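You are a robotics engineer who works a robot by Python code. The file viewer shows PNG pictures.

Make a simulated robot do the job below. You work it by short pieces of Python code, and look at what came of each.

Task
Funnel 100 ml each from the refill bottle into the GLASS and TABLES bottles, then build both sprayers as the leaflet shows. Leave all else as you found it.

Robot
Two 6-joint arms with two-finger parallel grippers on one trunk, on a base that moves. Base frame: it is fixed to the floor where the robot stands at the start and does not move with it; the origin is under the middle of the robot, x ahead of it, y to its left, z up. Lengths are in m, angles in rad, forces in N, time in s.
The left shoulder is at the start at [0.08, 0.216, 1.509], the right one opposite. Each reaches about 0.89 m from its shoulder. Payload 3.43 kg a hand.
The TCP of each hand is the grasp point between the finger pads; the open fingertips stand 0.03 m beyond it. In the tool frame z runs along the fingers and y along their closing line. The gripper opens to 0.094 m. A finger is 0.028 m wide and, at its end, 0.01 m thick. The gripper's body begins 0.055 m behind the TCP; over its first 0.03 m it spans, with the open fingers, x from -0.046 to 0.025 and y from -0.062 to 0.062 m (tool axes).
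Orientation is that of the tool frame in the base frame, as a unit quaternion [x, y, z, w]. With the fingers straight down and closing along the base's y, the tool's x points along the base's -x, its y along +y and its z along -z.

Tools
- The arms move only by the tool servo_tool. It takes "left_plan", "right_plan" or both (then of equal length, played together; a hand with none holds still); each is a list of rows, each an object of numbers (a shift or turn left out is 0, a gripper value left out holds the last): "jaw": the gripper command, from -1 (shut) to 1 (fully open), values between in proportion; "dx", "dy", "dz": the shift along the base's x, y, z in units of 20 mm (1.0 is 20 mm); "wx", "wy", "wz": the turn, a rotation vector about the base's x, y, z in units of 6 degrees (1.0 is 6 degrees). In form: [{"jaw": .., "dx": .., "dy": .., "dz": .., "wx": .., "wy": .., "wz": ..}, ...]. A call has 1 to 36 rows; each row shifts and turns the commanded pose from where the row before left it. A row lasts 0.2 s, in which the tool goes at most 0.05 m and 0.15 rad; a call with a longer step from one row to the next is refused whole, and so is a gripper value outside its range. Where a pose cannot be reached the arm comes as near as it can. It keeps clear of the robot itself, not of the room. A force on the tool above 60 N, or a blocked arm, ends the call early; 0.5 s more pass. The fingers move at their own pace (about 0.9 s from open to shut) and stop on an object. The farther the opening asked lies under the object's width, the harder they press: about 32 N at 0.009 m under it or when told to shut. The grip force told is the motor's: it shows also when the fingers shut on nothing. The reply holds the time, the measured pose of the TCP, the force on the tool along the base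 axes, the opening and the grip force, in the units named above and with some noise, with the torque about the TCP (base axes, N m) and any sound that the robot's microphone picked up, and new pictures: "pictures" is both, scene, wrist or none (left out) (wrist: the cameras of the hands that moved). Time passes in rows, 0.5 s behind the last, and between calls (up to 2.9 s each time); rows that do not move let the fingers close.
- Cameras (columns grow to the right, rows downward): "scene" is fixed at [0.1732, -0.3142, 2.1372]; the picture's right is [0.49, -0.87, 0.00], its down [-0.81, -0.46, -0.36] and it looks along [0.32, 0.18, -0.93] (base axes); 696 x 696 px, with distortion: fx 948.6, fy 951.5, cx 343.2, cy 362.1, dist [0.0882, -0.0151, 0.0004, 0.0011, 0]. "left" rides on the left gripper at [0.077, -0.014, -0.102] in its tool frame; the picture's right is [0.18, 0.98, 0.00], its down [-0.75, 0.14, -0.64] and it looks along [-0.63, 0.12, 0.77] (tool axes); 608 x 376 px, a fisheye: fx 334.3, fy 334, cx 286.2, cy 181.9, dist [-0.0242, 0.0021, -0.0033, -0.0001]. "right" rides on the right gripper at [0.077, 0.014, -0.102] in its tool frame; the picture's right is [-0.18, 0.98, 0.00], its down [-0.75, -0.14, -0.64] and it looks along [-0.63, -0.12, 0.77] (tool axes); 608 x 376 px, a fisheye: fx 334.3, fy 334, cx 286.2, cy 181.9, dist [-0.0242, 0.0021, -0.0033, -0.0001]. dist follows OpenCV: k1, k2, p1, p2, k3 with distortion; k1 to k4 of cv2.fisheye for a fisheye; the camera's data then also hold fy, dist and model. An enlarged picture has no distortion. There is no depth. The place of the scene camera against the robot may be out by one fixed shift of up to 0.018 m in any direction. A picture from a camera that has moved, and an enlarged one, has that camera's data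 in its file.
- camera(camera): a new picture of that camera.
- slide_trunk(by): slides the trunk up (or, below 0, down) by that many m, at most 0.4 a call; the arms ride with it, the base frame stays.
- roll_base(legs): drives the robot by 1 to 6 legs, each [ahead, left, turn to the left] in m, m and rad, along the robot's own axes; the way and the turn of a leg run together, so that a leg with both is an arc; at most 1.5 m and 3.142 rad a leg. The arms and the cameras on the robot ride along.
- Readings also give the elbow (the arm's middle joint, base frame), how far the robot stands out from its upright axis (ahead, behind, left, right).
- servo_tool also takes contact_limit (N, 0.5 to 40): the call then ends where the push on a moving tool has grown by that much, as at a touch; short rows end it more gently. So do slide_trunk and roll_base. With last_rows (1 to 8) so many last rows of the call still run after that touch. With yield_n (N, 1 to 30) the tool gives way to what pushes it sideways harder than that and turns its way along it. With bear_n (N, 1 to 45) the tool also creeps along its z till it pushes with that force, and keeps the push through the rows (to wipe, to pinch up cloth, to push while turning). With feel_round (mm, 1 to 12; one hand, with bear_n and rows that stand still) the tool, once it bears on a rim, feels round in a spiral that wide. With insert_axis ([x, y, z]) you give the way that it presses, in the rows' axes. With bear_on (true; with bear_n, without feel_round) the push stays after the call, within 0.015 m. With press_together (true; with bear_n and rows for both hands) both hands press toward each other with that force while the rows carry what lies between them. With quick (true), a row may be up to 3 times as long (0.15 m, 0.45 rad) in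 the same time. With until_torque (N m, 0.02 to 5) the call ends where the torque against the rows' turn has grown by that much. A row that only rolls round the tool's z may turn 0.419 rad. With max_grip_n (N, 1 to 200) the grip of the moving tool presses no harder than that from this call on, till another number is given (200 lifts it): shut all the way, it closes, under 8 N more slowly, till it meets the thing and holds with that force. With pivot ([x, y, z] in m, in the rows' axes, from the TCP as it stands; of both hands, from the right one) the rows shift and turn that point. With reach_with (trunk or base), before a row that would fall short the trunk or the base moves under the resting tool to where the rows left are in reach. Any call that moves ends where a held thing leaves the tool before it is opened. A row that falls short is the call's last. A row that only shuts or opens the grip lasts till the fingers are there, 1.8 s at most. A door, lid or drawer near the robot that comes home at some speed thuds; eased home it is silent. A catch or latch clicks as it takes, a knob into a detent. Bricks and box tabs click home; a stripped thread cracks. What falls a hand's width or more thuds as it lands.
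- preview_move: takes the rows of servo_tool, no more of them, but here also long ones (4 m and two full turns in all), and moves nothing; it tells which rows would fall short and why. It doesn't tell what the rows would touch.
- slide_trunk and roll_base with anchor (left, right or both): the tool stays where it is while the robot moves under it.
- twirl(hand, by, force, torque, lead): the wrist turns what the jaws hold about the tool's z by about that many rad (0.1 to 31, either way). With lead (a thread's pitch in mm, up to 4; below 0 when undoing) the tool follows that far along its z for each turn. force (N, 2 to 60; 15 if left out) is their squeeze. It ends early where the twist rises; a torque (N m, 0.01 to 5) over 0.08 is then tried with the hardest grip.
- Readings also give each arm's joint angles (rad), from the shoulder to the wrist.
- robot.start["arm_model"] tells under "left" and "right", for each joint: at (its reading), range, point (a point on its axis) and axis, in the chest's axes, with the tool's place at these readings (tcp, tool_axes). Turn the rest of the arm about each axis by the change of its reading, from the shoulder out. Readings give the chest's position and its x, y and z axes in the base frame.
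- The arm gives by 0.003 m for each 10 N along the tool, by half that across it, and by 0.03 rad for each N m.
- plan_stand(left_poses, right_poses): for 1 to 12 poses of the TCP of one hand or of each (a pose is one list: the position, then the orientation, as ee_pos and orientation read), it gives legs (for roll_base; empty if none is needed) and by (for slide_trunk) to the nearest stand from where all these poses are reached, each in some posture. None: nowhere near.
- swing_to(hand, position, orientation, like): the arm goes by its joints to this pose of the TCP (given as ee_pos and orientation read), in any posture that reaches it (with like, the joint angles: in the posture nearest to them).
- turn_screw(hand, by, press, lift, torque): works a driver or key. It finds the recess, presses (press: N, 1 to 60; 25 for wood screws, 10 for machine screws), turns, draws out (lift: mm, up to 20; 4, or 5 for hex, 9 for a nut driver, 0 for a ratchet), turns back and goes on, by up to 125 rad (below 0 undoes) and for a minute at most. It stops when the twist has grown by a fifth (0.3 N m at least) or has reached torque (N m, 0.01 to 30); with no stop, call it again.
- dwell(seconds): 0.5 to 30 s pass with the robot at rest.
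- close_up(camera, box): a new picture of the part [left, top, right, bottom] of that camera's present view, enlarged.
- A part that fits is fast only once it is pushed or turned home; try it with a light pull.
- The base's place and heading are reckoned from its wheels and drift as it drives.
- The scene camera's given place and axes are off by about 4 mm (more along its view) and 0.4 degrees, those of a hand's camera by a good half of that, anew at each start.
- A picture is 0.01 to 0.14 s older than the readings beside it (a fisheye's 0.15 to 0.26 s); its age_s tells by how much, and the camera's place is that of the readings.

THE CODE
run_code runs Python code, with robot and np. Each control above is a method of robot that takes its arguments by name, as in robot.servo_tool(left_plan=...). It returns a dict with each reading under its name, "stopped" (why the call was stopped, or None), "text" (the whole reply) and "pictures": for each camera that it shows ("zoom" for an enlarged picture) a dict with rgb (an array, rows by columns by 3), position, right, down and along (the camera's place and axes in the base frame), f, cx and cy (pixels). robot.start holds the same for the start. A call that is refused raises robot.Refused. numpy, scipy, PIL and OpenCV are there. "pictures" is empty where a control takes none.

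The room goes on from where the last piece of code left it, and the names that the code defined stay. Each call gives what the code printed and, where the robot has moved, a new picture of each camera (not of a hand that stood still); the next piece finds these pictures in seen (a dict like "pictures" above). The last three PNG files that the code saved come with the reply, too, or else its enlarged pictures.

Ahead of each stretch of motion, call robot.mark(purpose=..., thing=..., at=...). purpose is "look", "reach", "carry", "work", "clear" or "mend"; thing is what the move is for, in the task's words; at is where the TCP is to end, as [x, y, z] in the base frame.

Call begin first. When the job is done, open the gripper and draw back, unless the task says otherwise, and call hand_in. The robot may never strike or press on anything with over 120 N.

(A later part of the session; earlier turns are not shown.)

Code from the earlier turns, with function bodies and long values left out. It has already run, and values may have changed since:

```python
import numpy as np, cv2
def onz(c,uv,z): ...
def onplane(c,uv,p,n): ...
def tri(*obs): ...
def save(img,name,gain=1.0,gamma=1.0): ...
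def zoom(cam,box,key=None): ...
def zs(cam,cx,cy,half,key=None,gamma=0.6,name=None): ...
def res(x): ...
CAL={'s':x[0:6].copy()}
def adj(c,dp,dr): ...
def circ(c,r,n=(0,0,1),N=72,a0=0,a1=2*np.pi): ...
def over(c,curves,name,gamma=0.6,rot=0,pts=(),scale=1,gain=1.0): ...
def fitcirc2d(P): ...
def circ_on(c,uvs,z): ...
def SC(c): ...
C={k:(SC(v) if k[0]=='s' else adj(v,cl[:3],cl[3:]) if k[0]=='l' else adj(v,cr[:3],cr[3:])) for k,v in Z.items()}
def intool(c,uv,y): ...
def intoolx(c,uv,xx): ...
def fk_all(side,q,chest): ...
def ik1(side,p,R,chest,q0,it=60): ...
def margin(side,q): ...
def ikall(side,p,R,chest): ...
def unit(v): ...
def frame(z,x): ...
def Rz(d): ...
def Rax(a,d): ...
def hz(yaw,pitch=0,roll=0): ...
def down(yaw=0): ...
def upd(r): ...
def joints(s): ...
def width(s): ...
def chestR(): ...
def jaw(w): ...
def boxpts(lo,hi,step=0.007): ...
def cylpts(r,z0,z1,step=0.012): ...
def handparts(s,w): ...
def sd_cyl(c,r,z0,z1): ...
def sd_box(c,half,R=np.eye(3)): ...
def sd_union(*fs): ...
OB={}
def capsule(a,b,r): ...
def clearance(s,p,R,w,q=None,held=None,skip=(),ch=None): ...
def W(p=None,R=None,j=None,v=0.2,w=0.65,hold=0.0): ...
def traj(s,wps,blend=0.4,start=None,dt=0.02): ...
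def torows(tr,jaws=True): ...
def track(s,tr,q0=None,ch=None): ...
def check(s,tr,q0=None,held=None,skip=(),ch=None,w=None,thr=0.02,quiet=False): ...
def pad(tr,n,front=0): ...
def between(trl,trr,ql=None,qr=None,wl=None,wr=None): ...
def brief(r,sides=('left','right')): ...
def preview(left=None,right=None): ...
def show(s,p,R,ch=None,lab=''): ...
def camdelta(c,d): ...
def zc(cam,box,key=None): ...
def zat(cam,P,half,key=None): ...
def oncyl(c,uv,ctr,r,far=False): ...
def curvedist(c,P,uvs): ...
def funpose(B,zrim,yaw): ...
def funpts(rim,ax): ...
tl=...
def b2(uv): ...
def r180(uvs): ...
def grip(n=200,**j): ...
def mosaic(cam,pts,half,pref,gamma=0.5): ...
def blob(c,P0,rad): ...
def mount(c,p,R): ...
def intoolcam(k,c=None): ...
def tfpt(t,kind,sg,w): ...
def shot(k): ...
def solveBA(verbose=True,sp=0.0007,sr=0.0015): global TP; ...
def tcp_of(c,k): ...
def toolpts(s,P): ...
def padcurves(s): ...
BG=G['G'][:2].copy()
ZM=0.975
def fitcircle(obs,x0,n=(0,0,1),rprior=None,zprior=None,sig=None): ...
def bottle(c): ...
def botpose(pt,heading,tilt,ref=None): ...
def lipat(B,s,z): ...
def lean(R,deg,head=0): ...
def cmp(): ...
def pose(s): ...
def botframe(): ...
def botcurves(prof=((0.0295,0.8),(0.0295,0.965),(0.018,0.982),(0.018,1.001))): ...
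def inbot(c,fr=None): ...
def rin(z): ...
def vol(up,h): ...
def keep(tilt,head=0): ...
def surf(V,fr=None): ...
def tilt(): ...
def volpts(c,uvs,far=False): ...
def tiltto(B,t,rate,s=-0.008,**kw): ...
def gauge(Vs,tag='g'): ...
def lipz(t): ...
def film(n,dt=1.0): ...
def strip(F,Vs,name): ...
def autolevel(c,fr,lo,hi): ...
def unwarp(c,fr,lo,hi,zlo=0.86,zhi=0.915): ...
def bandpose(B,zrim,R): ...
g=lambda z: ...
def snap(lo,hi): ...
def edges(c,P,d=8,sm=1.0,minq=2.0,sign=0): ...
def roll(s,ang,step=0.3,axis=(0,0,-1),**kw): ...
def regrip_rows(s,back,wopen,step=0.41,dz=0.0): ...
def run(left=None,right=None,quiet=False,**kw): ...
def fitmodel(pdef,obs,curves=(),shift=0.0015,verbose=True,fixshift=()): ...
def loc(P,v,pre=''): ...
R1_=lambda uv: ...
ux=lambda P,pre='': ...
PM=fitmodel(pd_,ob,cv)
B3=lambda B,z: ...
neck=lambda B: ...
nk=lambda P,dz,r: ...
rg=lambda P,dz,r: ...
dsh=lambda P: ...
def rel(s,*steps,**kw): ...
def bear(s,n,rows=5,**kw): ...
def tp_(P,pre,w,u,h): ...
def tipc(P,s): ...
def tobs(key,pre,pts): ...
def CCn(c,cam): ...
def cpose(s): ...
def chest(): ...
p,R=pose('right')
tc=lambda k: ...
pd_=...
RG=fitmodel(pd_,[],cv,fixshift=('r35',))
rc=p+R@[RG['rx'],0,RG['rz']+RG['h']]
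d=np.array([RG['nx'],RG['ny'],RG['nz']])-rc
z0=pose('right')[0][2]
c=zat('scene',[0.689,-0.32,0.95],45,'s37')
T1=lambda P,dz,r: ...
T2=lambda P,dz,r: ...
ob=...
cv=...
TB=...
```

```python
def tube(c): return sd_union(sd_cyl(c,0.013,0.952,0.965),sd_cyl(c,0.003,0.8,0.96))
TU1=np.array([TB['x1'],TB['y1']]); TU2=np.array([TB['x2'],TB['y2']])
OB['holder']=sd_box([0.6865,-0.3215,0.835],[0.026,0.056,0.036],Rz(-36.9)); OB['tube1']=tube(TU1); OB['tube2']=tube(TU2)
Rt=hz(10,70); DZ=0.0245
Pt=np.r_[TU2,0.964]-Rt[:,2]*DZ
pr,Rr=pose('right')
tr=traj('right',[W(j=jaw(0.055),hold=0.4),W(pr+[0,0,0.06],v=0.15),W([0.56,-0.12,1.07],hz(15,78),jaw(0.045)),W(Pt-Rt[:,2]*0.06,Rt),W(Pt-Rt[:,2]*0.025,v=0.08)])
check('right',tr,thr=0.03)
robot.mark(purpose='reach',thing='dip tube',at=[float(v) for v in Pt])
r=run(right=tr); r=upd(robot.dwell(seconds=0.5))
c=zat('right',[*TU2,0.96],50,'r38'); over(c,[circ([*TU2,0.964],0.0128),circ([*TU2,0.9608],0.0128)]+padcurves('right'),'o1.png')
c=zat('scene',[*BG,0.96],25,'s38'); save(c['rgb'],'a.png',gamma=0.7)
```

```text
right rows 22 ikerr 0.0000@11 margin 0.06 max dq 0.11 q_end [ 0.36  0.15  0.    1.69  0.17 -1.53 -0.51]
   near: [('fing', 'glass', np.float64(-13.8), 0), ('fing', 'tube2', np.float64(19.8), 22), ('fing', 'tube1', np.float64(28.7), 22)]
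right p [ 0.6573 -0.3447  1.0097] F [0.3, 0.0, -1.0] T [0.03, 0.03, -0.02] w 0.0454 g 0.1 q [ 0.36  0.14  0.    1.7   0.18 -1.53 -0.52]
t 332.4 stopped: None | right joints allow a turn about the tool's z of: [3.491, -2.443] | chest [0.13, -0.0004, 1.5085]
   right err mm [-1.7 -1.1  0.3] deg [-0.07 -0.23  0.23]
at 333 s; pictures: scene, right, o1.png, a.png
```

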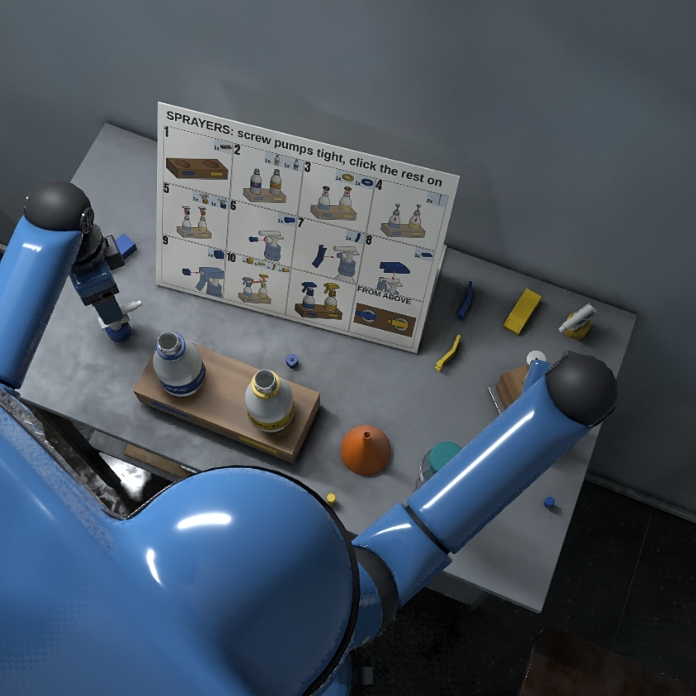

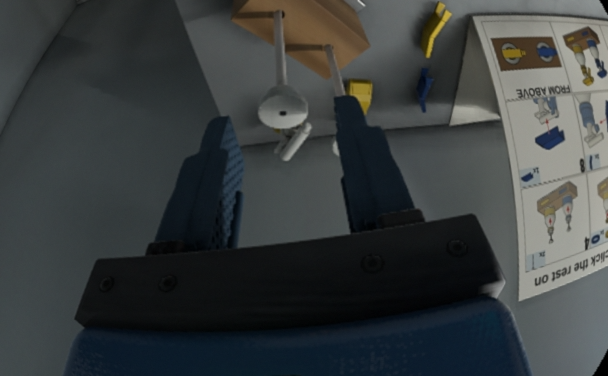

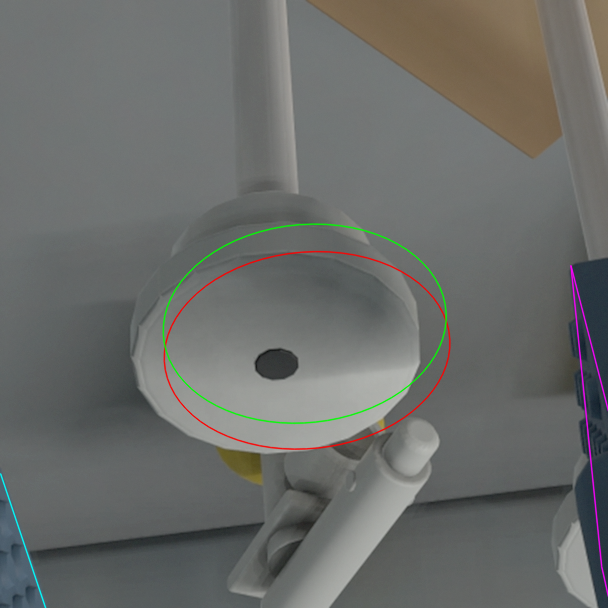

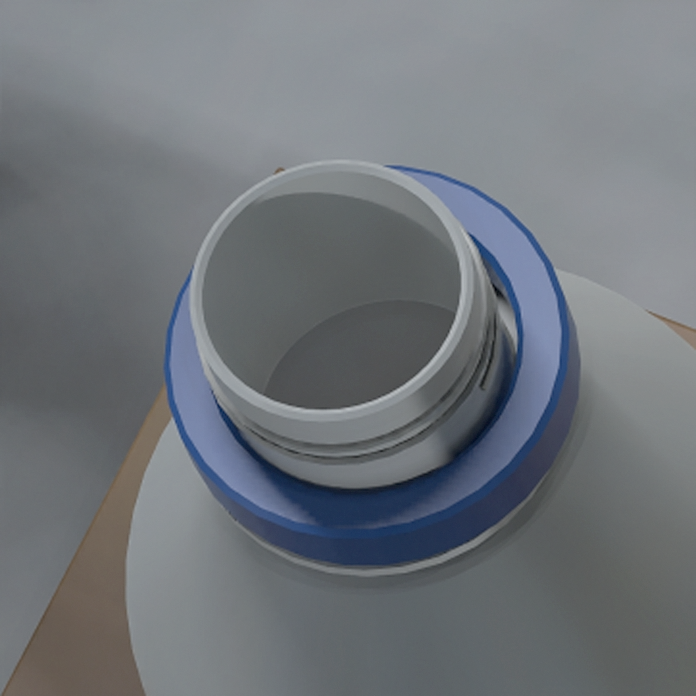

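```python
x=fitcircle([(C['r38'],[(134,365),(165,418),(230,447),(290,451),(370,425),(417,365),(410,315),(360,268),(290,253),(200,268),(150,315)])],[*TU2,0.964,0.0128],rprior=(0.0128,0.00008),zprior=(0.9635,0.0015))
Pt=x[:3]-Rt[:,2]*DZ
r=run(right=traj('right',[W(Pt,Rt,jaw(0.04),v=0.05)],blend=0.3)); r=grip(n=20,right=-1.0); r=upd(robot.dwell(seconds=0.5)); brief(r,('right',))
c=zc('right',[235,55,335,170],'r39'); p,R=pose('right'); over(c,[circ(p+R@[0,0,DZ],0.0128)]+padcurves('right'),'o1.png')
```

```text
circle [ 0.6732 -0.3438  0.964   0.0128] [ 0.1 -0.2 -0.2  0.8  1.1 -0.2 -1.4  0.3  0.4  2.6 -1.2  0.2  0.3]
right p [ 0.6677 -0.3442  0.9865] F [-0.7, 0.3, 0.9] T [0.02, 0.02, 0.0] w 0.0403 g 0.0 q [ 0.35  0.16  0.    1.6   0.17 -1.45 -0.51]
t 334.2 stopped: None | right joints allow a turn about the tool's z of: [3.491, -2.443] | chest [0.13, -0.0002, 1.5085]
   right err mm [ 0.   2.  -0.4] deg [-0.12 -0.15 -0.24]
right p [ 0.6691 -0.3446  0.9862] F [0.3, 0.0, -0.2] T [0.0, -0.02, -0.01] w 0.0223 g 15.3 q [ 0.35  0.16  0.    1.59  0.17 -1.45 -0.51]
t 335.5 stopped: None | right joints allow a turn about the tool's z of: [3.491, -2.443] | chest [0.1301, -0.0003, 1.5085]
right p [ 0.6693 -0.3447  0.9861] F [0.2, 0.0, 0.8] T [0.01, 0.01, -0.02] w 0.0213 g 16.2 q [ 0.35  0.16  0.    1.59  0.17 -1.45 -0.51]
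t 336.0 stopped: None |  | chest [0.13, -0.0003, 1.5085]
at 336 s; pictures: scene, right, o1.png
```

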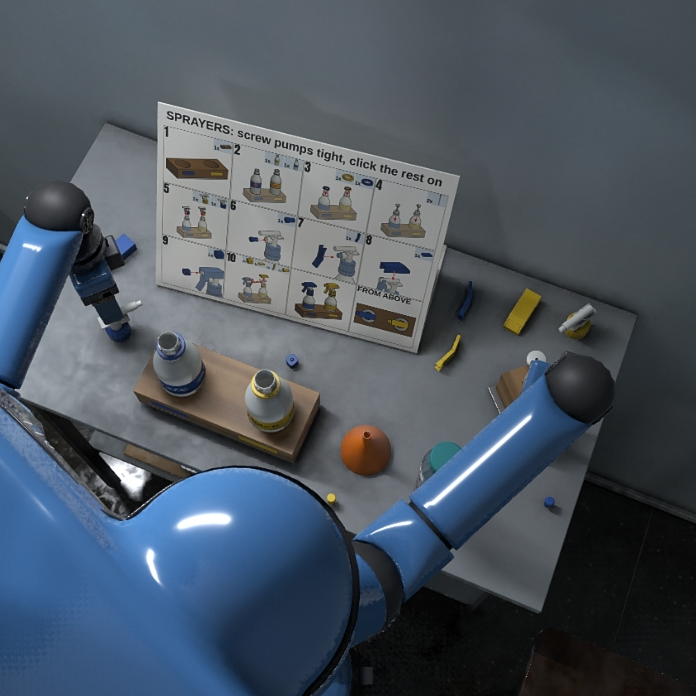

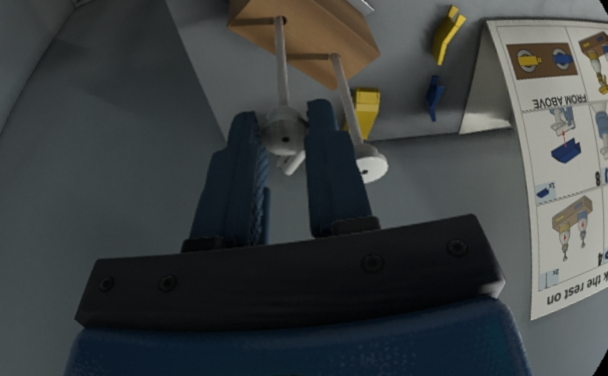

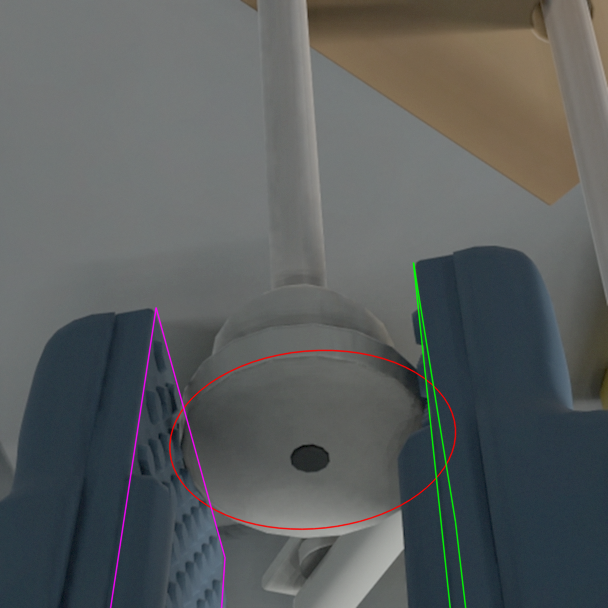

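```python
pr,Rr=pose('right'); disc_t=np.array([-0.0005,0,DZ]); dn_t=Rr.T@np.array([0,0,-1.])
heldT=np.vstack([circ(disc_t+dn_t*h,0.003 if h>0.012 else 0.012,dn_t,N=8) for h in np.arange(0,0.161,0.008)])
Rg=Rz(20)@Rr; Pg=np.r_[BG,1.15]-Rg@disc_t
tr=traj('right',[W(pr+[0,0,0.10],v=0.12),W(pr+[-0.03,0.02,0.175]),W(np.r_[0.57,-0.12,1.185],Rz(8)@Rr),W(Pg+[0,0,0.005],Rg),W(Pg,v=0.05)])
check('right',tr,held=heldT,w=0.022,skip=('tube2',),thr=0.025); between([(*pose('left'),jaw(0.06))],tr,wr=0.022)
robot.mark(purpose='carry',thing='dip tube',at=[float(v) for v in Pg-[0,0,0.17]])
r=run(right=tr); del OB['tube2']; r=upd(robot.dwell(seconds=0.5))
p,R=pose('right'); tl=[np.array([p+R@disc_t,p+R@(disc_t+dn_t*0.16)])]
c=zc('left',[0,170,120,330],'l40'); over(c,tl+neck(BG),'o1.png',rot=2)
c=zat('scene',[*BG,1.0],40,'s40'); over(c,tl+neck(BG),'o2.png')
c=zc('right',[170,0,400,170],'r40'); over(c,tl+neck(BG),'o3.png')
```

```text
right rows 21 ikerr 0.0390@13 margin 0.00 max dq 0.12 q_end [-0.98  0.25  0.    2.11 -0.17 -2.01  0.36]
   near: [('held', 'holder', np.float64(-25.5), 0), ('held', 'table', np.float64(4.2), 0), ('fing', 'tube1', np.float64(13.3), 0), ('held', 'glass', np.float64(15.0), 21)]
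   between arms (np.float64(0.0668), 21, 'arm', 'fing')
Traceback (most recent call last):
  File "code100", line 8, in <module>
    r=run(right=tr); del OB['tube2']; r=upd(robot.dwell(seconds=0.5))
  File "code78", line 8, in run
    if 'every row is in reach' not in pv['text']: raise RuntimeError('not run: '+pv['text'])
                                                  ^^^^^^^^^^^^^^^^^^^^^^^^^^^^^^^^^^^^^^^^^^
RuntimeError: not run: right hand would fall short: row 9, 10, 11, 12 (row 9: joint 5 at its end (1 is at the shoulder); short by 0.03 m and 0.017 rad; no clear posture reaches the last pose from here; it does with the base -0.071 m ahead and 0.071 to the left; it does with the tool turned by [0.209, 0.122, 0.087] rad about the base axes; with reach_with the robot looks for a place from which the rows are in reach)
at 336 s; pictures: scene
```

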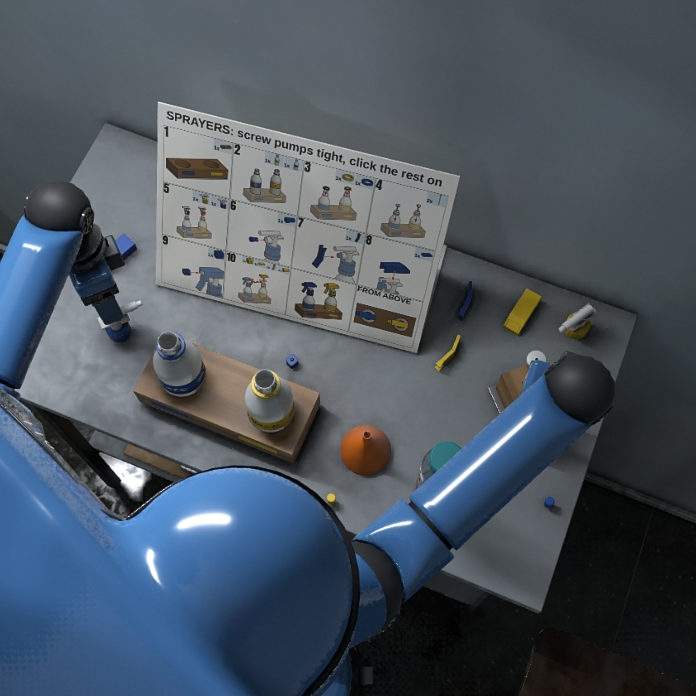

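```python
def tubepose(B,L,tiltdeg,head,Rbase,head0):
    "the point L down the tube sits in the middle of the mouth"
    R=lean(Rz(head-head0)@Rbase,tiltdeg,head); return np.r_[B,ZM]-R@(disc_t+dn_t*L),R
Rr0=Rr.copy()
Pg,Rg=tubepose(BG,0.172,10,45,Rr0,10)
tr=traj('right',[W(pr+[0,0,0.085],v=0.12),W(pr+[-0.03,0.04,0.13],lean(Rr0,6,10)),W([0.55,-0.10,1.17],lean(Rz(15)@Rr0,15,25)),W(Pg+[0,0,0.003],Rg),W(Pg,v=0.05)])
check('right',tr,held=heldT,w=0.022,skip=('tube2',),thr=0.025); between([(*pose('left'),jaw(0.06))],tr,wr=0.022)
r=run(right=tr); del OB['tube2']; r=upd(robot.dwell(seconds=0.5))
p,R=pose('right'); tl=[np.array([p+R@disc_t,p+R@(disc_t+dn_t*0.16)])]
c=zc('left',[0,200,100,330],'l40'); over(c,tl+neck(BG),'o1.png',rot=2)
c=zat('scene',[*BG,1.0],40,'s40'); over(c,tl+neck(BG),'o2.png')
c=zc('right',[170,0,400,170],'r40'); over(c,tl+neck(BG),'o3.png')
```

```text
right rows 19 ikerr 0.0000@11 margin 0.10 max dq 0.14 q_end [-0.96  0.04  0.    2.3  -0.09 -1.82  0.13]
   near: [('held', 'holder', np.float64(-25.5), 0), ('held', 'table', np.float64(4.2), 0), ('held', 'glass', np.float64(11.3), 19), ('fing', 'tube1', np.float64(13.3), 0)]
   between arms (np.float64(0.0826), 19, 'arm', 'fing')
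right p [0.456  0.1052 1.1627] F [-0.9, -0.2, 0.0] T [0.01, 0.04, 0.02] w 0.0205 g 17.1 q [-0.96  0.04  0.    2.3  -0.09 -1.82  0.13]
t 340.3 stopped: None | right joints allow a turn about the tool's z of: [2.793, -3.142] | chest [0.13, -0.0005, 1.5085]
   right err mm [-2.5 -0.3 -1. ] deg [-0.23  0.33 -0.  ]
at 341 s; pictures: scene, right, o1.png, o2.png, o3.png
```

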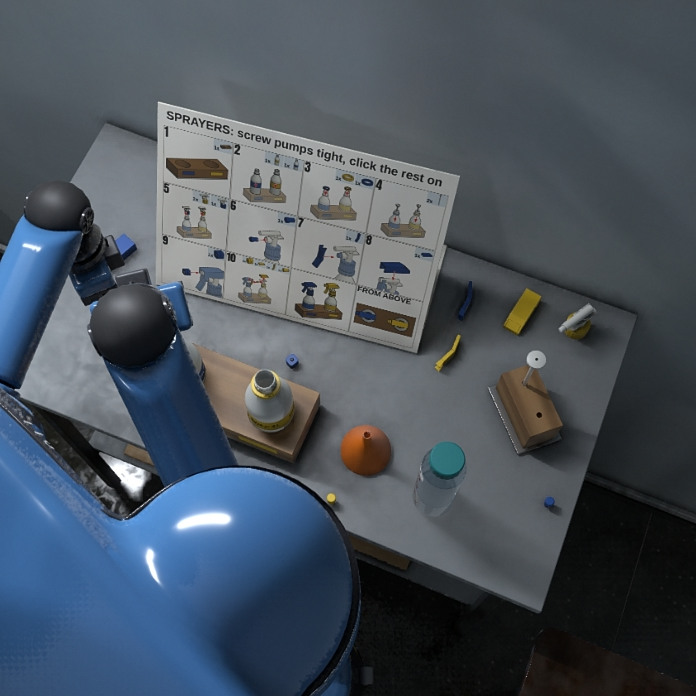

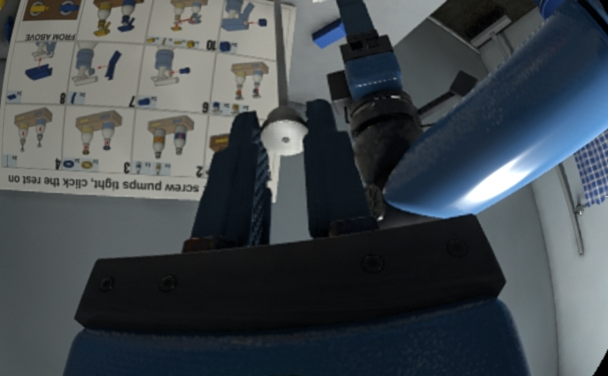

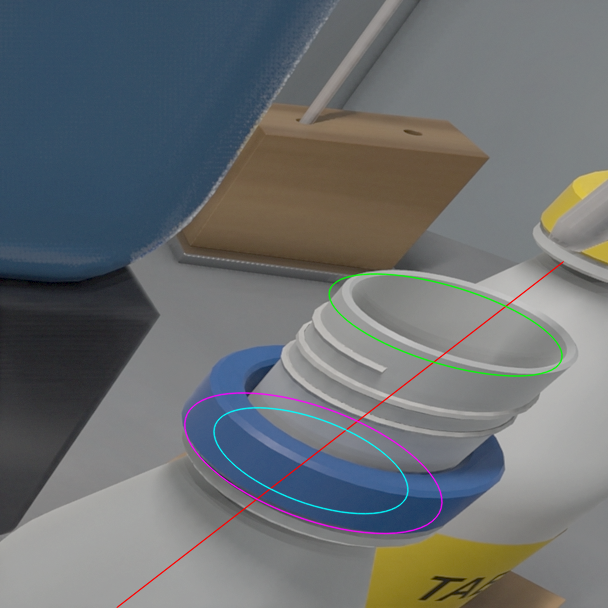

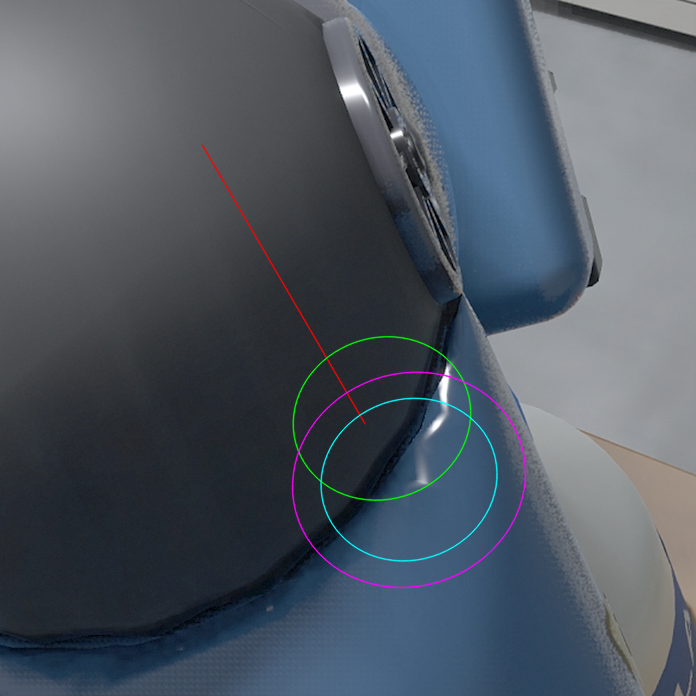

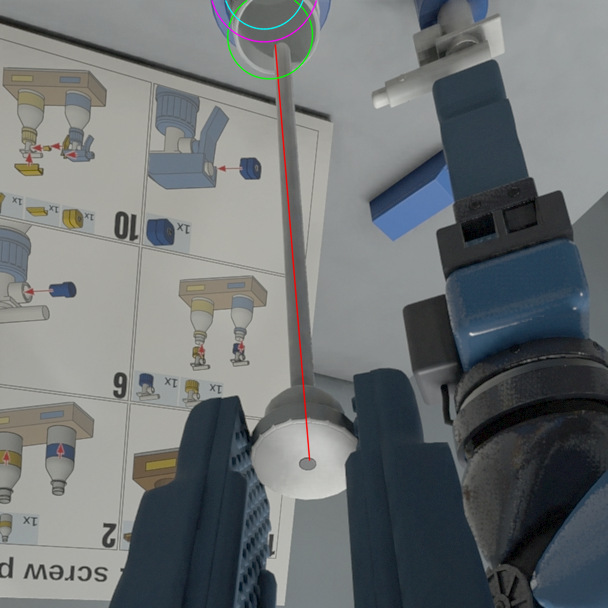

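```python
tr=traj('right',[W(*tubepose(BG,0.13,9,45,Rr0,10),v=0.1),W(*tubepose(BG,0.08,3,40,Rr0,10),v=0.12),W(*tubepose(BG,0.045,0,35,Rr0,10),v=0.12),W(*tubepose(BG,0.019,0,35,Rr0,10),v=0.07)])
check('right',tr,w=0.022,thr=0.025); between([(*pose('left'),jaw(0.06))],tr,wr=0.022)
robot.mark(purpose='work',thing='dip tube into the GLASS bottle',at=[float(v) for v in tubepose(BG,0.004,0,35,Rr0,10)[0]])
r=run(right=tr); r=upd(robot.dwell(seconds=0.5))
p,R=pose('right'); dc=[circ(p+R@disc_t,0.0128,R@dn_t),circ(p+R@(disc_t+dn_t*0.011),0.009,R@dn_t)]
c=zc('left',[0,220,90,330],'l41'); over(c,dc+neck(BG),'o1.png',rot=2)
c=zc('right',[235,45,335,165],'r41'); over(c,dc+neck(BG),'o3.png')
```

```text
right rows 10 ikerr 0.0000@10 margin 0.18 max dq 0.08 q_end [-0.97  0.06  0.    1.82 -0.12 -1.54  0.34]
   near: [('fing', 'glass', np.float64(9.0), 10)]
   between arms (np.float64(0.0526), 7, 'arm', 'body')
right p [0.4838 0.1291 1.0157] F [0.7, 0.4, 0.0] T [0.03, 0.01, 0.01] w 0.0205 g 17.4 q [-0.96  0.06  0.    1.81 -0.12 -1.54  0.33]
t 343.0 stopped: None | right joints allow a turn about the tool's z of: [2.618, -3.316] | chest [0.1301, -0.0001, 1.5085]
   right err mm [ 3.2 -1.8 -0.2] deg [ 0.03 -0.11  0.16]
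at 344 s; pictures: scene, right, o1.png, o3.png
```

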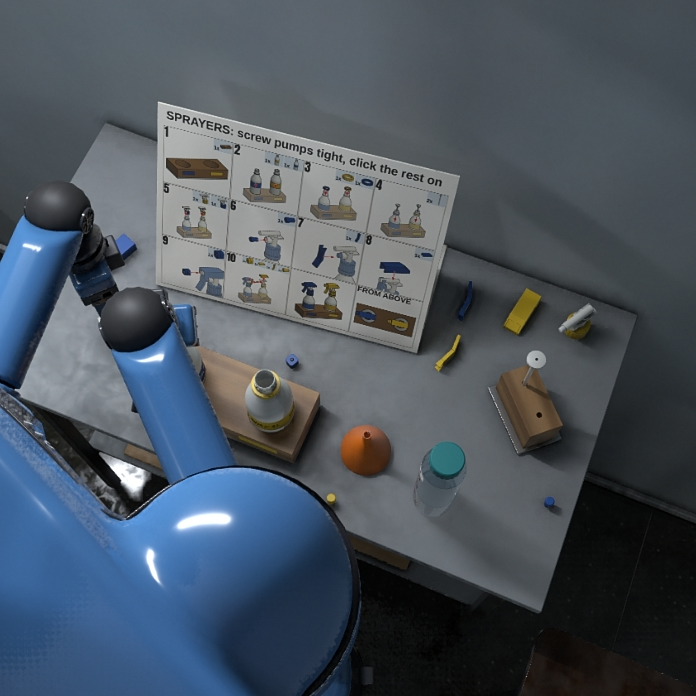

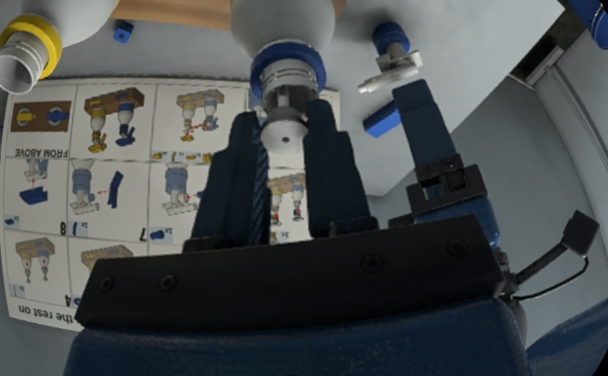

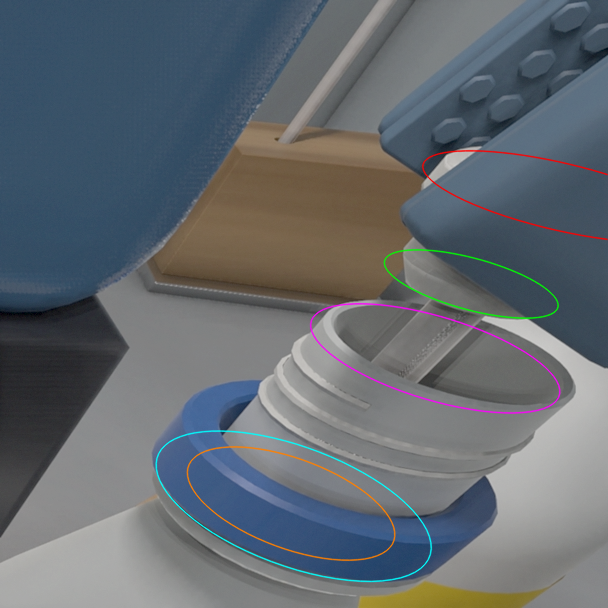

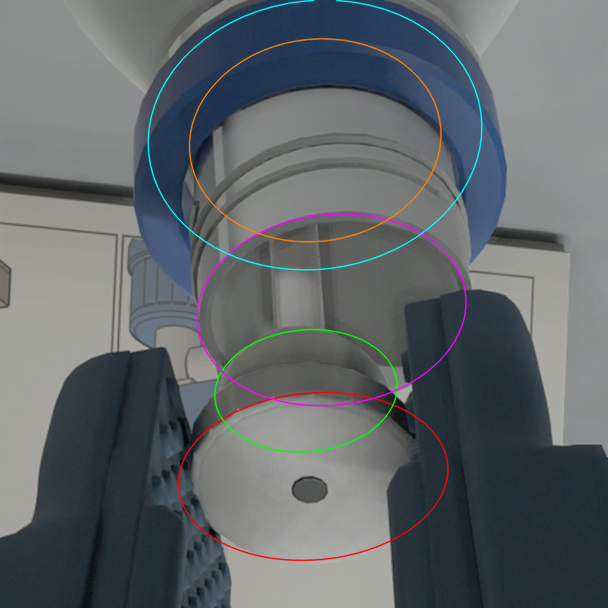

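```python
z0=pose('right')[0][2]
r=rel('right',([-0.0024,0.0022,-0.003],0.02),([0,0,-0.017],0.015),contact_limit=3); print('sank',z0-pose('right')[0][2])
c=zc('left',[0,220,90,330],'l42'); save(np.rot90(c['rgb'],2),'a.png',gamma=0.6)
c=zc('right',[235,45,335,165],'r42'); save(c['rgb'],'b.png',gamma=0.6)
```

```text
right p [0.4805 0.1328 1.01  ] F [-0.2, -0.6, 0.7] T [0.03, 0.04, 0.01] w 0.0206 g 17.3 q [-0.96  0.06  0.    1.79 -0.12 -1.52  0.34]
t 344.9 stopped: stopped in row 5 (right hand): the force on the tool changed by as much as was asked; the commanded pose now lies on the row's line, as far along as the tool got | right joints allow a turn about the tool's z of: [2.618, -3.316] / stopped in row 5 (right hand): the force on the tool changed by as much as was asked; the commanded pose now lies on the row's line, as far along as the tool got | chest [0.1301, -0.0, 1.5085]
   right err mm [-0.8  2.3 14.4] deg [0.02 0.08 0.04]
sank 0.005613567920019991
at 345 s; pictures: scene, right, a.png, b.png
```

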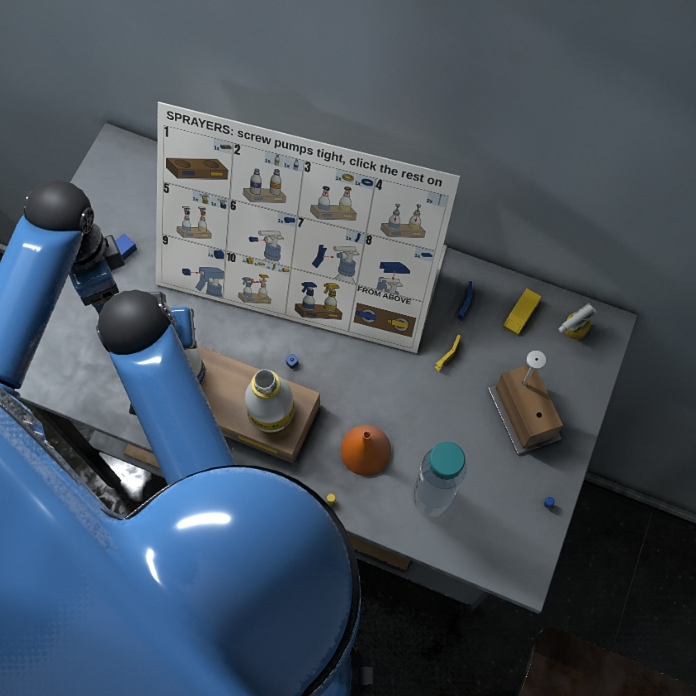

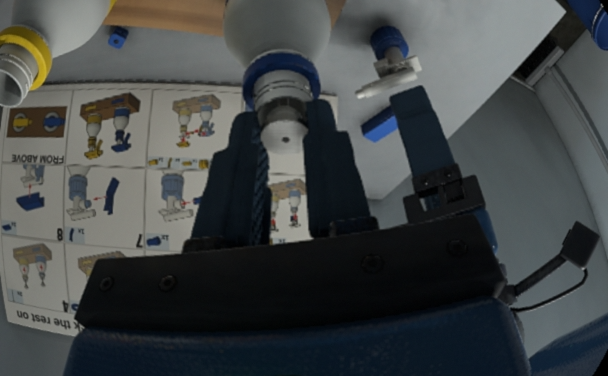

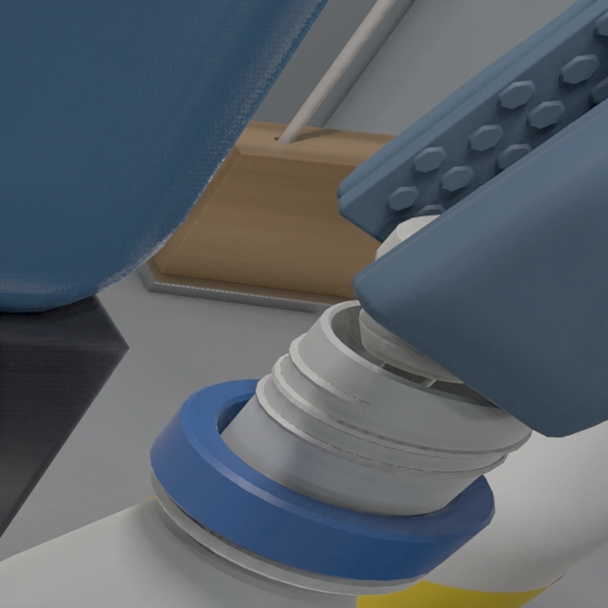

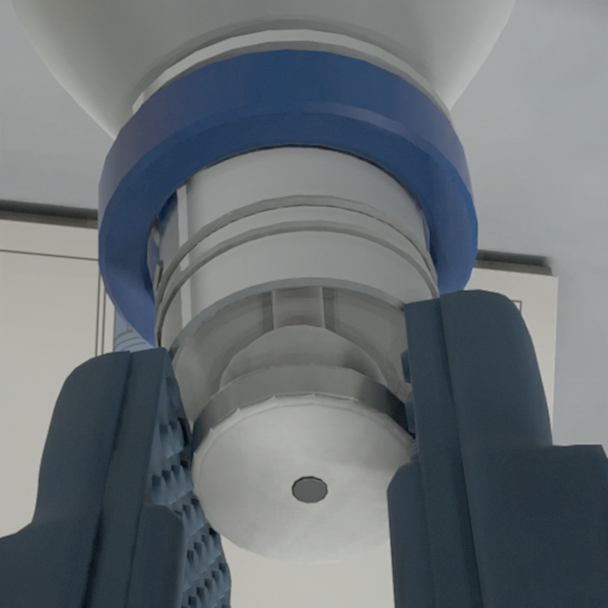

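```python
r=grip(right=jaw(0.045)); r=upd(robot.dwell(seconds=0.5)); brief(r,('right',))
c=zc('left',[0,220,90,330],'l43'); save(np.rot90(c['rgb'],2),'a.png',gamma=0.6)
c=zc('right',[235,45,335,165],'r43'); save(c['rgb'],'b.png',gamma=0.6)
```

```text
right p [0.4807 0.1329 1.0096] F [0.4, -1.2, -0.4] T [0.0, 0.02, 0.01] w 0.0446 g 0.0 q [-0.96  0.06  0.    1.79 -0.12 -1.52  0.34]
t 345.8 stopped: None | right joints allow a turn about the tool's z of: [2.618, -3.316] | chest [0.1301, -0.0001, 1.5085]
right p [0.4807 0.1328 1.0097] F [0.0, -0.7, 0.2] T [0.02, -0.04, 0.03] w 0.0446 g 0.1 q [-0.96  0.06  0.    1.79 -0.12 -1.52  0.34]
t 346.4 stopped: None |  | chest [0.1301, -0.0002, 1.5085]
at 346 s; pictures: scene, right, a.png, b.png
```

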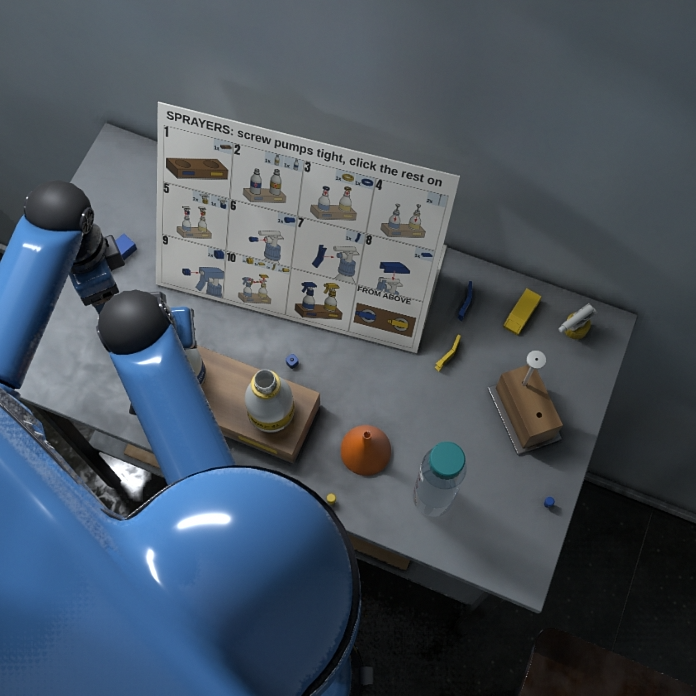

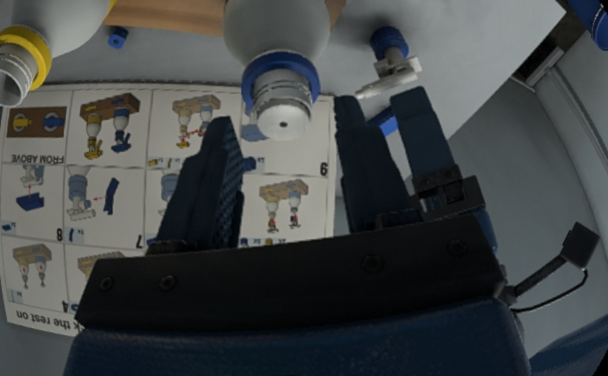

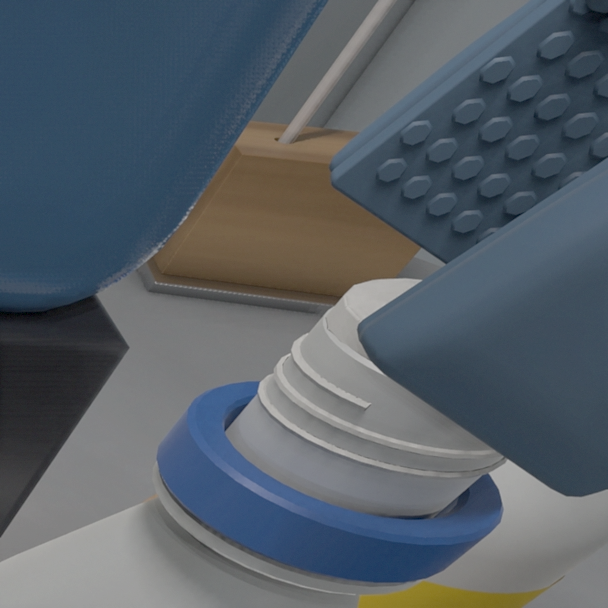

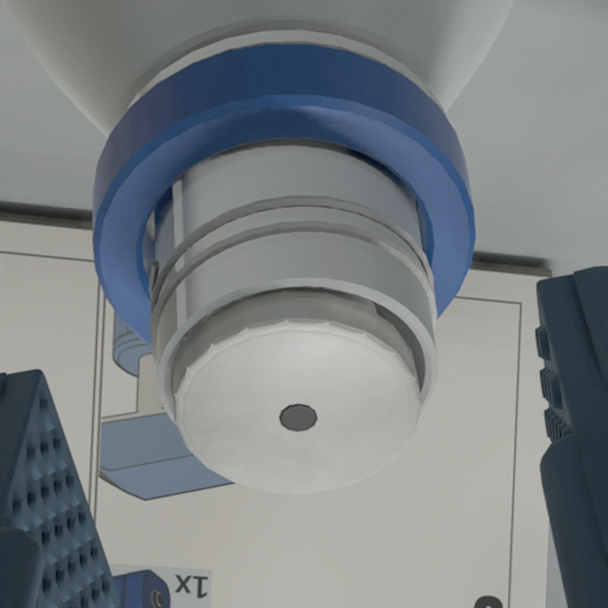

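```python
def pumpcurves(P,pre=''):
    u=Rz(P[pre+'a'])[:,0]; L=lambda v:loc(P,v,pre)
    return [circ(L([0,0,PM['hc']]),PM['rc']),L([[PM['pu0'],PM['pw'],PM['pz']],[PM['pu0'],-PM['pw'],PM['pz']],[PM['pu1'],-PM['pw'],PM['pz']],[PM['pu1'],PM['pw'],PM['pz']],[PM['pu0'],PM['pw'],PM['pz']]]),circ(L([PM['b0'],0,PM['bz']]),PM['rb'],u),circ(L([PM['b1'],0,PM['bz']]),PM['rb'],u),circ(L([0,0,0]),PM['rc'])]
c=zc('left',[225,25,345,165],'l44'); 
ob=[('l44',lambda P:loc(P,[PM['pu0'],-PM['pw'],PM['pz']]),(246,109)),('l44',lambda P:loc(P,[PM['pu0'],PM['pw'],PM['pz']]),(382,133)),('l44',lambda P:loc(P,[PM['pu1'],-PM['pw'],PM['pz']]),(218,323)),('l44',lambda P:loc(P,[PM['pu1'],PM['pw'],PM['pz']]),(337,343)),
('l44',lambda P:loc(P,[PM['b0'],0,PM['bz']]),(303,204)),('l44',lambda P:loc(P,[PM['pu'],-PM['pv']-0.0005,PM['bz']]),(219,463)),('l44',lambda P:loc(P,[PM['pu'],PM['pv']+0.0005,PM['bz']]),(297,473))]
cv=[('l44',lambda P:circ(loc(P,[0,0,PM['hc']]),PM['rc']),[(188,185),(200,235),(400,195),(385,245),(215,115),(290,80)])]
PP=fitmodel(dict(x=(PM['x'],.004),y=(PM['y'],.004),z=(.8003,.002),a=(PM['a'],2)),ob,cv,fixshift=('l44',)); over(c,pumpcurves(PP),'o1.png')
Ppump=np.array([PP['x'],PP['y'],PP['z']+0.035]); Rpump=down(PP['a'])
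trL=traj('left',[W(hold=1.6),W(Ppump+[0,0,0.07],Rpump,jaw(0.055),v=0.1),W(Ppump,v=0.08)]); check('left',trL,skip=('bpump',))
pr,Rr=pose('right'); Pt=np.r_[TU1,0.964]-Rt[:,2]*DZ
trR=traj('right',[W(pr+[0,0,0.045],v=0.15),W([0.57,-0.10,1.07],hz(20,70)),W(Pt-Rt[:,2]*0.06,Rt),W(Pt-Rt[:,2]*0.025,v=0.08)]); check('right',trR,thr=0.03); between(trL,trR)
```

```text
{'x': (0.5091, 0.0003), 'y': (0.2745, 0.0002), 'z': (0.7996, 0.0008), 'a': (-34.2462, 0.3501)}
shifts []
[('l44', (246, 109), [2.3, 2.0]), ('l44', (382, 133), [-3.6, 1.7]), ('l44', (218, 323), [1.3, 0.5]), ('l44', (337, 343), [-0.3, -0.1]), ('l44', (303, 204), [0.7, -2.2]), ('l44', (219, 463), [-1.0, -0.7]), ('l44', (297, 473), [1.5, 1.7]), ('l44', 'curve', [-0.6, -0.3, -0.6, 0.8, -1.4, -1.7])]
left rows 17 ikerr 0.0000@4 margin 0.32 max dq 0.06 q_end [ 0.19 -0.08  0.    1.44 -0.   -1.35 -0.79]
   near: [('fing', 'table', np.float64(4.6), 17)]
right rows 18 ikerr 0.0000@0 margin 0.30 max dq 0.12 q_end [ 0.24  0.2   0.    1.62  0.14 -1.5  -0.4 ]
   near: [('fing', 'glass', np.float64(8.4), 0), ('fing', 'tube1', np.float64(19.8), 18)]
   between arms (np.float64(0.0515), 2, 'arm', 'body')
at 346 s; pictures: o1.png
```

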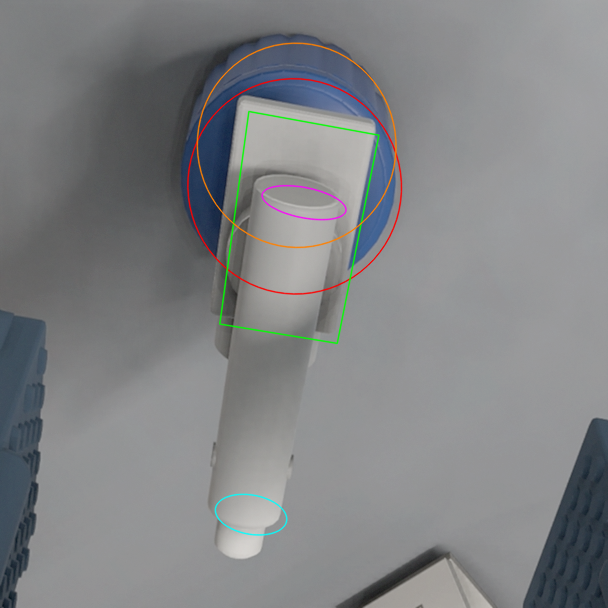

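```python
ob=[(k,f,(uv[0]-6,uv[1]-(12 if uv[1]<400 else 8.5))) for k,f,uv in ob]; cv=[(k,f,[(u-6,v-10) for u,v in uvs]) for k,f,uvs in cv]
PP=fitmodel(dict(x=(PM['x'],.004),y=(PM['y'],.004),z=(.8003,.002),a=(PM['a'],2)),ob,cv,fixshift=('l44',)); over(c,pumpcurves(PP),'o2.png')
Ppump=np.array([PP['x'],PP['y'],PP['z']+0.035]); Rpump=down(PP['a'])
trL=traj('left',[W(hold=1.6),W(Ppump+[0,0,0.07],Rpump,jaw(0.055),v=0.1),W(Ppump,v=0.08)])
robot.mark(purpose='reach',thing='second dip tube',at=[float(v) for v in Pt])
r=run(left=trL,right=trR); r=upd(robot.dwell(seconds=0.5))
c=zat('right',[*TU1,0.96],50,'r45'); over(c,[circ([*TU1,0.964],0.0128),circ([*TU1,0.9608],0.0128)]+padcurves('right'),'o1.png')
c=zc('left',[215,60,355,240],'l45'); p,R=pose('left'); over(c,pumpcurves(dict(x=p[0],y=p[1],z=p[2]-0.035,a=PP['a']))+padcurves('left'),'o3.png')
```

```text
{'x': (0.5073, 0.0003), 'y': (0.2743, 0.0002), 'z': (0.7991, 0.0009), 'a': (-34.3055, 0.3503)}
shifts []
[('l44', (240, 97), [1.7, 1.4]), ('l44', (376, 121), [-3.8, 1.5]), ('l44', (212, 311), [1.0, 1.8]), ('l44', (331, 331), [-0.2, 1.5]), ('l44', (297, 192), [0.1, -2.5]), ('l44', (213, 454.5), [-1.3, -2.3]), ('l44', (291, 464.5), [1.5, 0.3]), ('l44', 'curve', [-0.5, -0.0, -1.3, 0.1, -2.0, -2.9])]
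left p [0.5118 0.2744 0.835 ] F [-0.4, -0.8, 0.5] T [-0.05, 0.01, 0.0] w 0.0548 g 0.0 q [ 0.19 -0.09  0.    1.44  0.   -1.36 -0.79]
right p [ 0.6908 -0.3053  1.0065] F [-0.1, -0.2, 0.5] T [0.0, 0.01, 0.02] w 0.0446 g 0.0 q [ 0.24  0.2   0.    1.62  0.14 -1.49 -0.41]
t 350.4 stopped: None | left joints allow a turn about the tool's z of: [2.094, -3.665] / right joints allow a turn about the tool's z of: [3.316, -2.443] | chest [0.1301, -0.0005, 1.5085]
   left err mm [-0.7  0.2 -0.6] deg [-0.02  0.27 -0.05]
   right err mm [-0.7 -0.  -1.6] deg [-0.03 -0.19  0.15]
at 351 s; pictures: scene, right, left, o2.png, o1.png, o3.png
```

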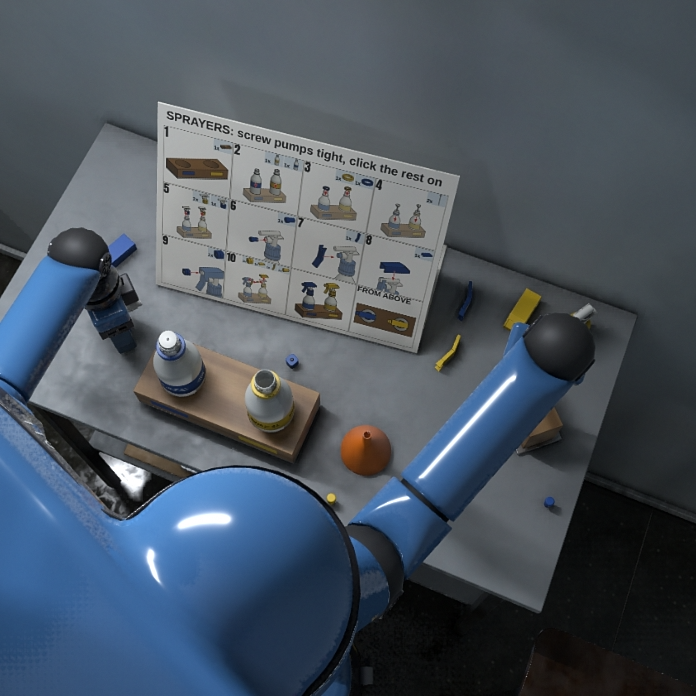

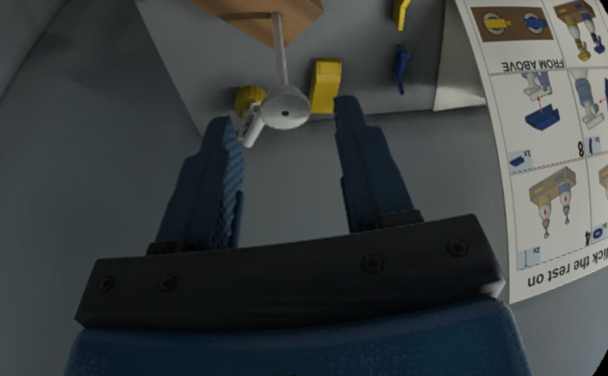

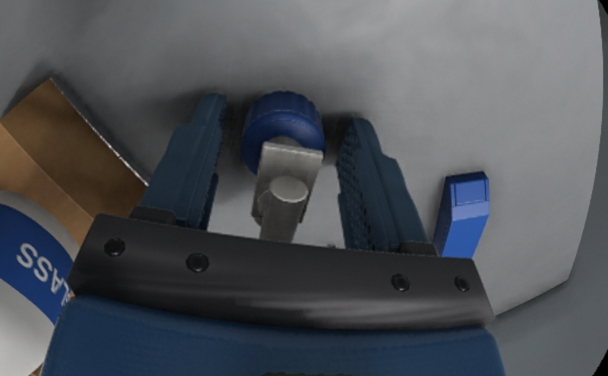

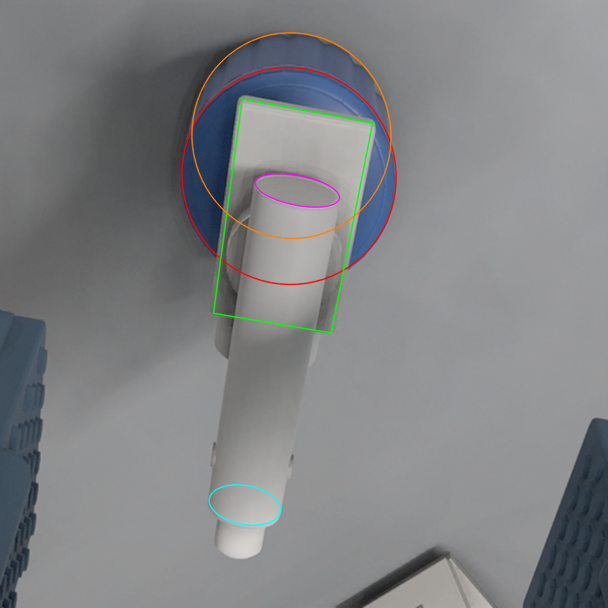

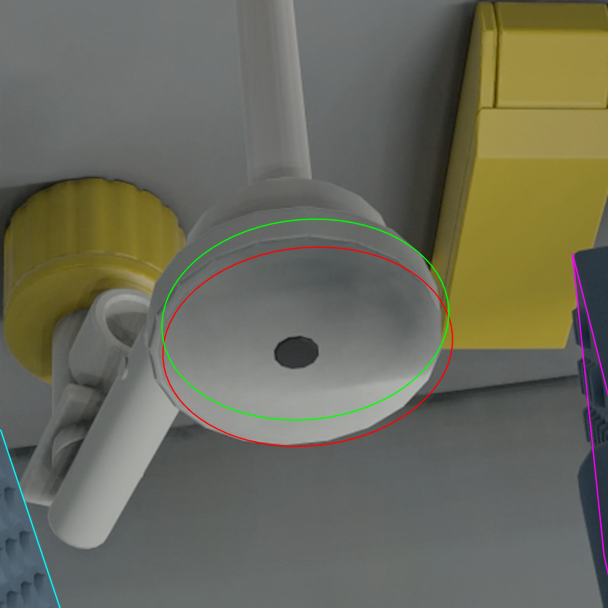

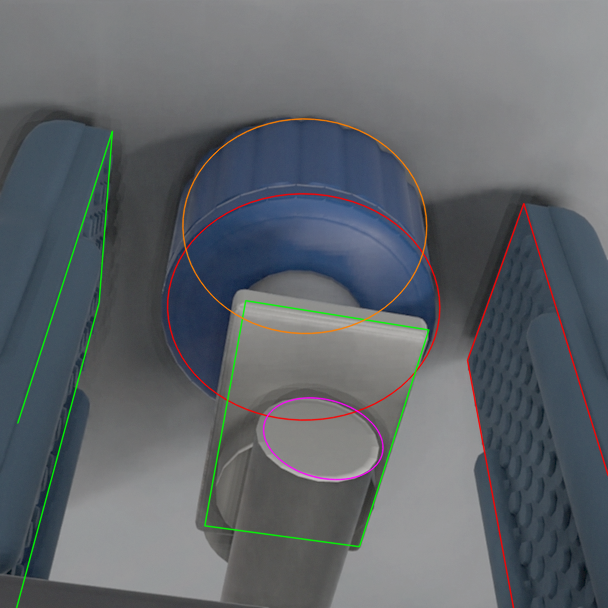

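```python
import inspect
print(pose('right'),pose('left'),Pt,Rt,joints('right'),joints('left'),PM)
sc=robot.camera(camera='scene')['pictures']['scene']; save(sc['rgb'],'s.png',gamma=0.7)
rr=robot.camera(camera='right')['pictures']['right']; save(rr['rgb'],'r.png',gamma=0.7)
ll=robot.camera(camera='left')['pictures']['left']; save(ll['rgb'],'l.png',gamma=0.7)
```

```text
(array([ 0.6871, -0.3036,  1.009 ]), array([[-0.9238, -0.176 ,  0.3399],
       [-0.1656,  0.9844,  0.0597],
       [-0.3451, -0.0012, -0.9385]])) (array([0.5067, 0.2746, 0.8335]), array([[-0.8256,  0.5643, -0.0046],
       [ 0.5643,  0.8256, -0.0004],
       [ 0.0036, -0.0029, -1.    ]])) [ 0.696  -0.3017  0.987 ] [[-0.9254 -0.1736  0.3368]
 [-0.1632  0.9848  0.0594]
 [-0.342   0.     -0.9397]] [ 0.241  0.195  0.     1.618  0.141 -1.491 -0.407] [ 0.194 -0.091  0.     1.445  0.    -1.36  -0.794] {'x': np.float64(0.5078365964753772), 'y': np.float64(0.27517545747189065), 'z': np.float64(0.8003376427603501), 'a': np.float64(-34.683519226385314), 'hc': np.float64(0.021181312182089462), 'rc': np.float64(0.017815294709243708), 'pu0': np.float64(-0.019826504413004164), 'pu1': np.float64(0.012252814482275453), 'pw': np.float64(0.009281910739713), 'pz': np.float64(0.04946292906135618), 'bz': np.float64(0.05914661894100302), 'b0': np.float64(-0.012102897240159472), 'b1': np.float64(0.039707676404844225), 'b2': np.float64(0.04725940512412572), 'pu': np.float64(0.031055815591991984), 'pv': np.float64(0.0059956468171780426), 'rb': np.float64(0.005894774443728438), 'yx': np.float64(0.8523688458546221), 'yy': np.float64(-0.3301603331693345), 'yz': np.float64(0.8005192775765224), 'ya': np.float64(156.37858121312826), 'cz': np.float64(0.03873438334131298), 'cu': np.float64(0.02162420831736908), 'cr': np.float64(0.008260519849809583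), 'ci': np.float64(0.005654272530353723)}
at 351 s; pictures: s.png, r.png, l.png
```

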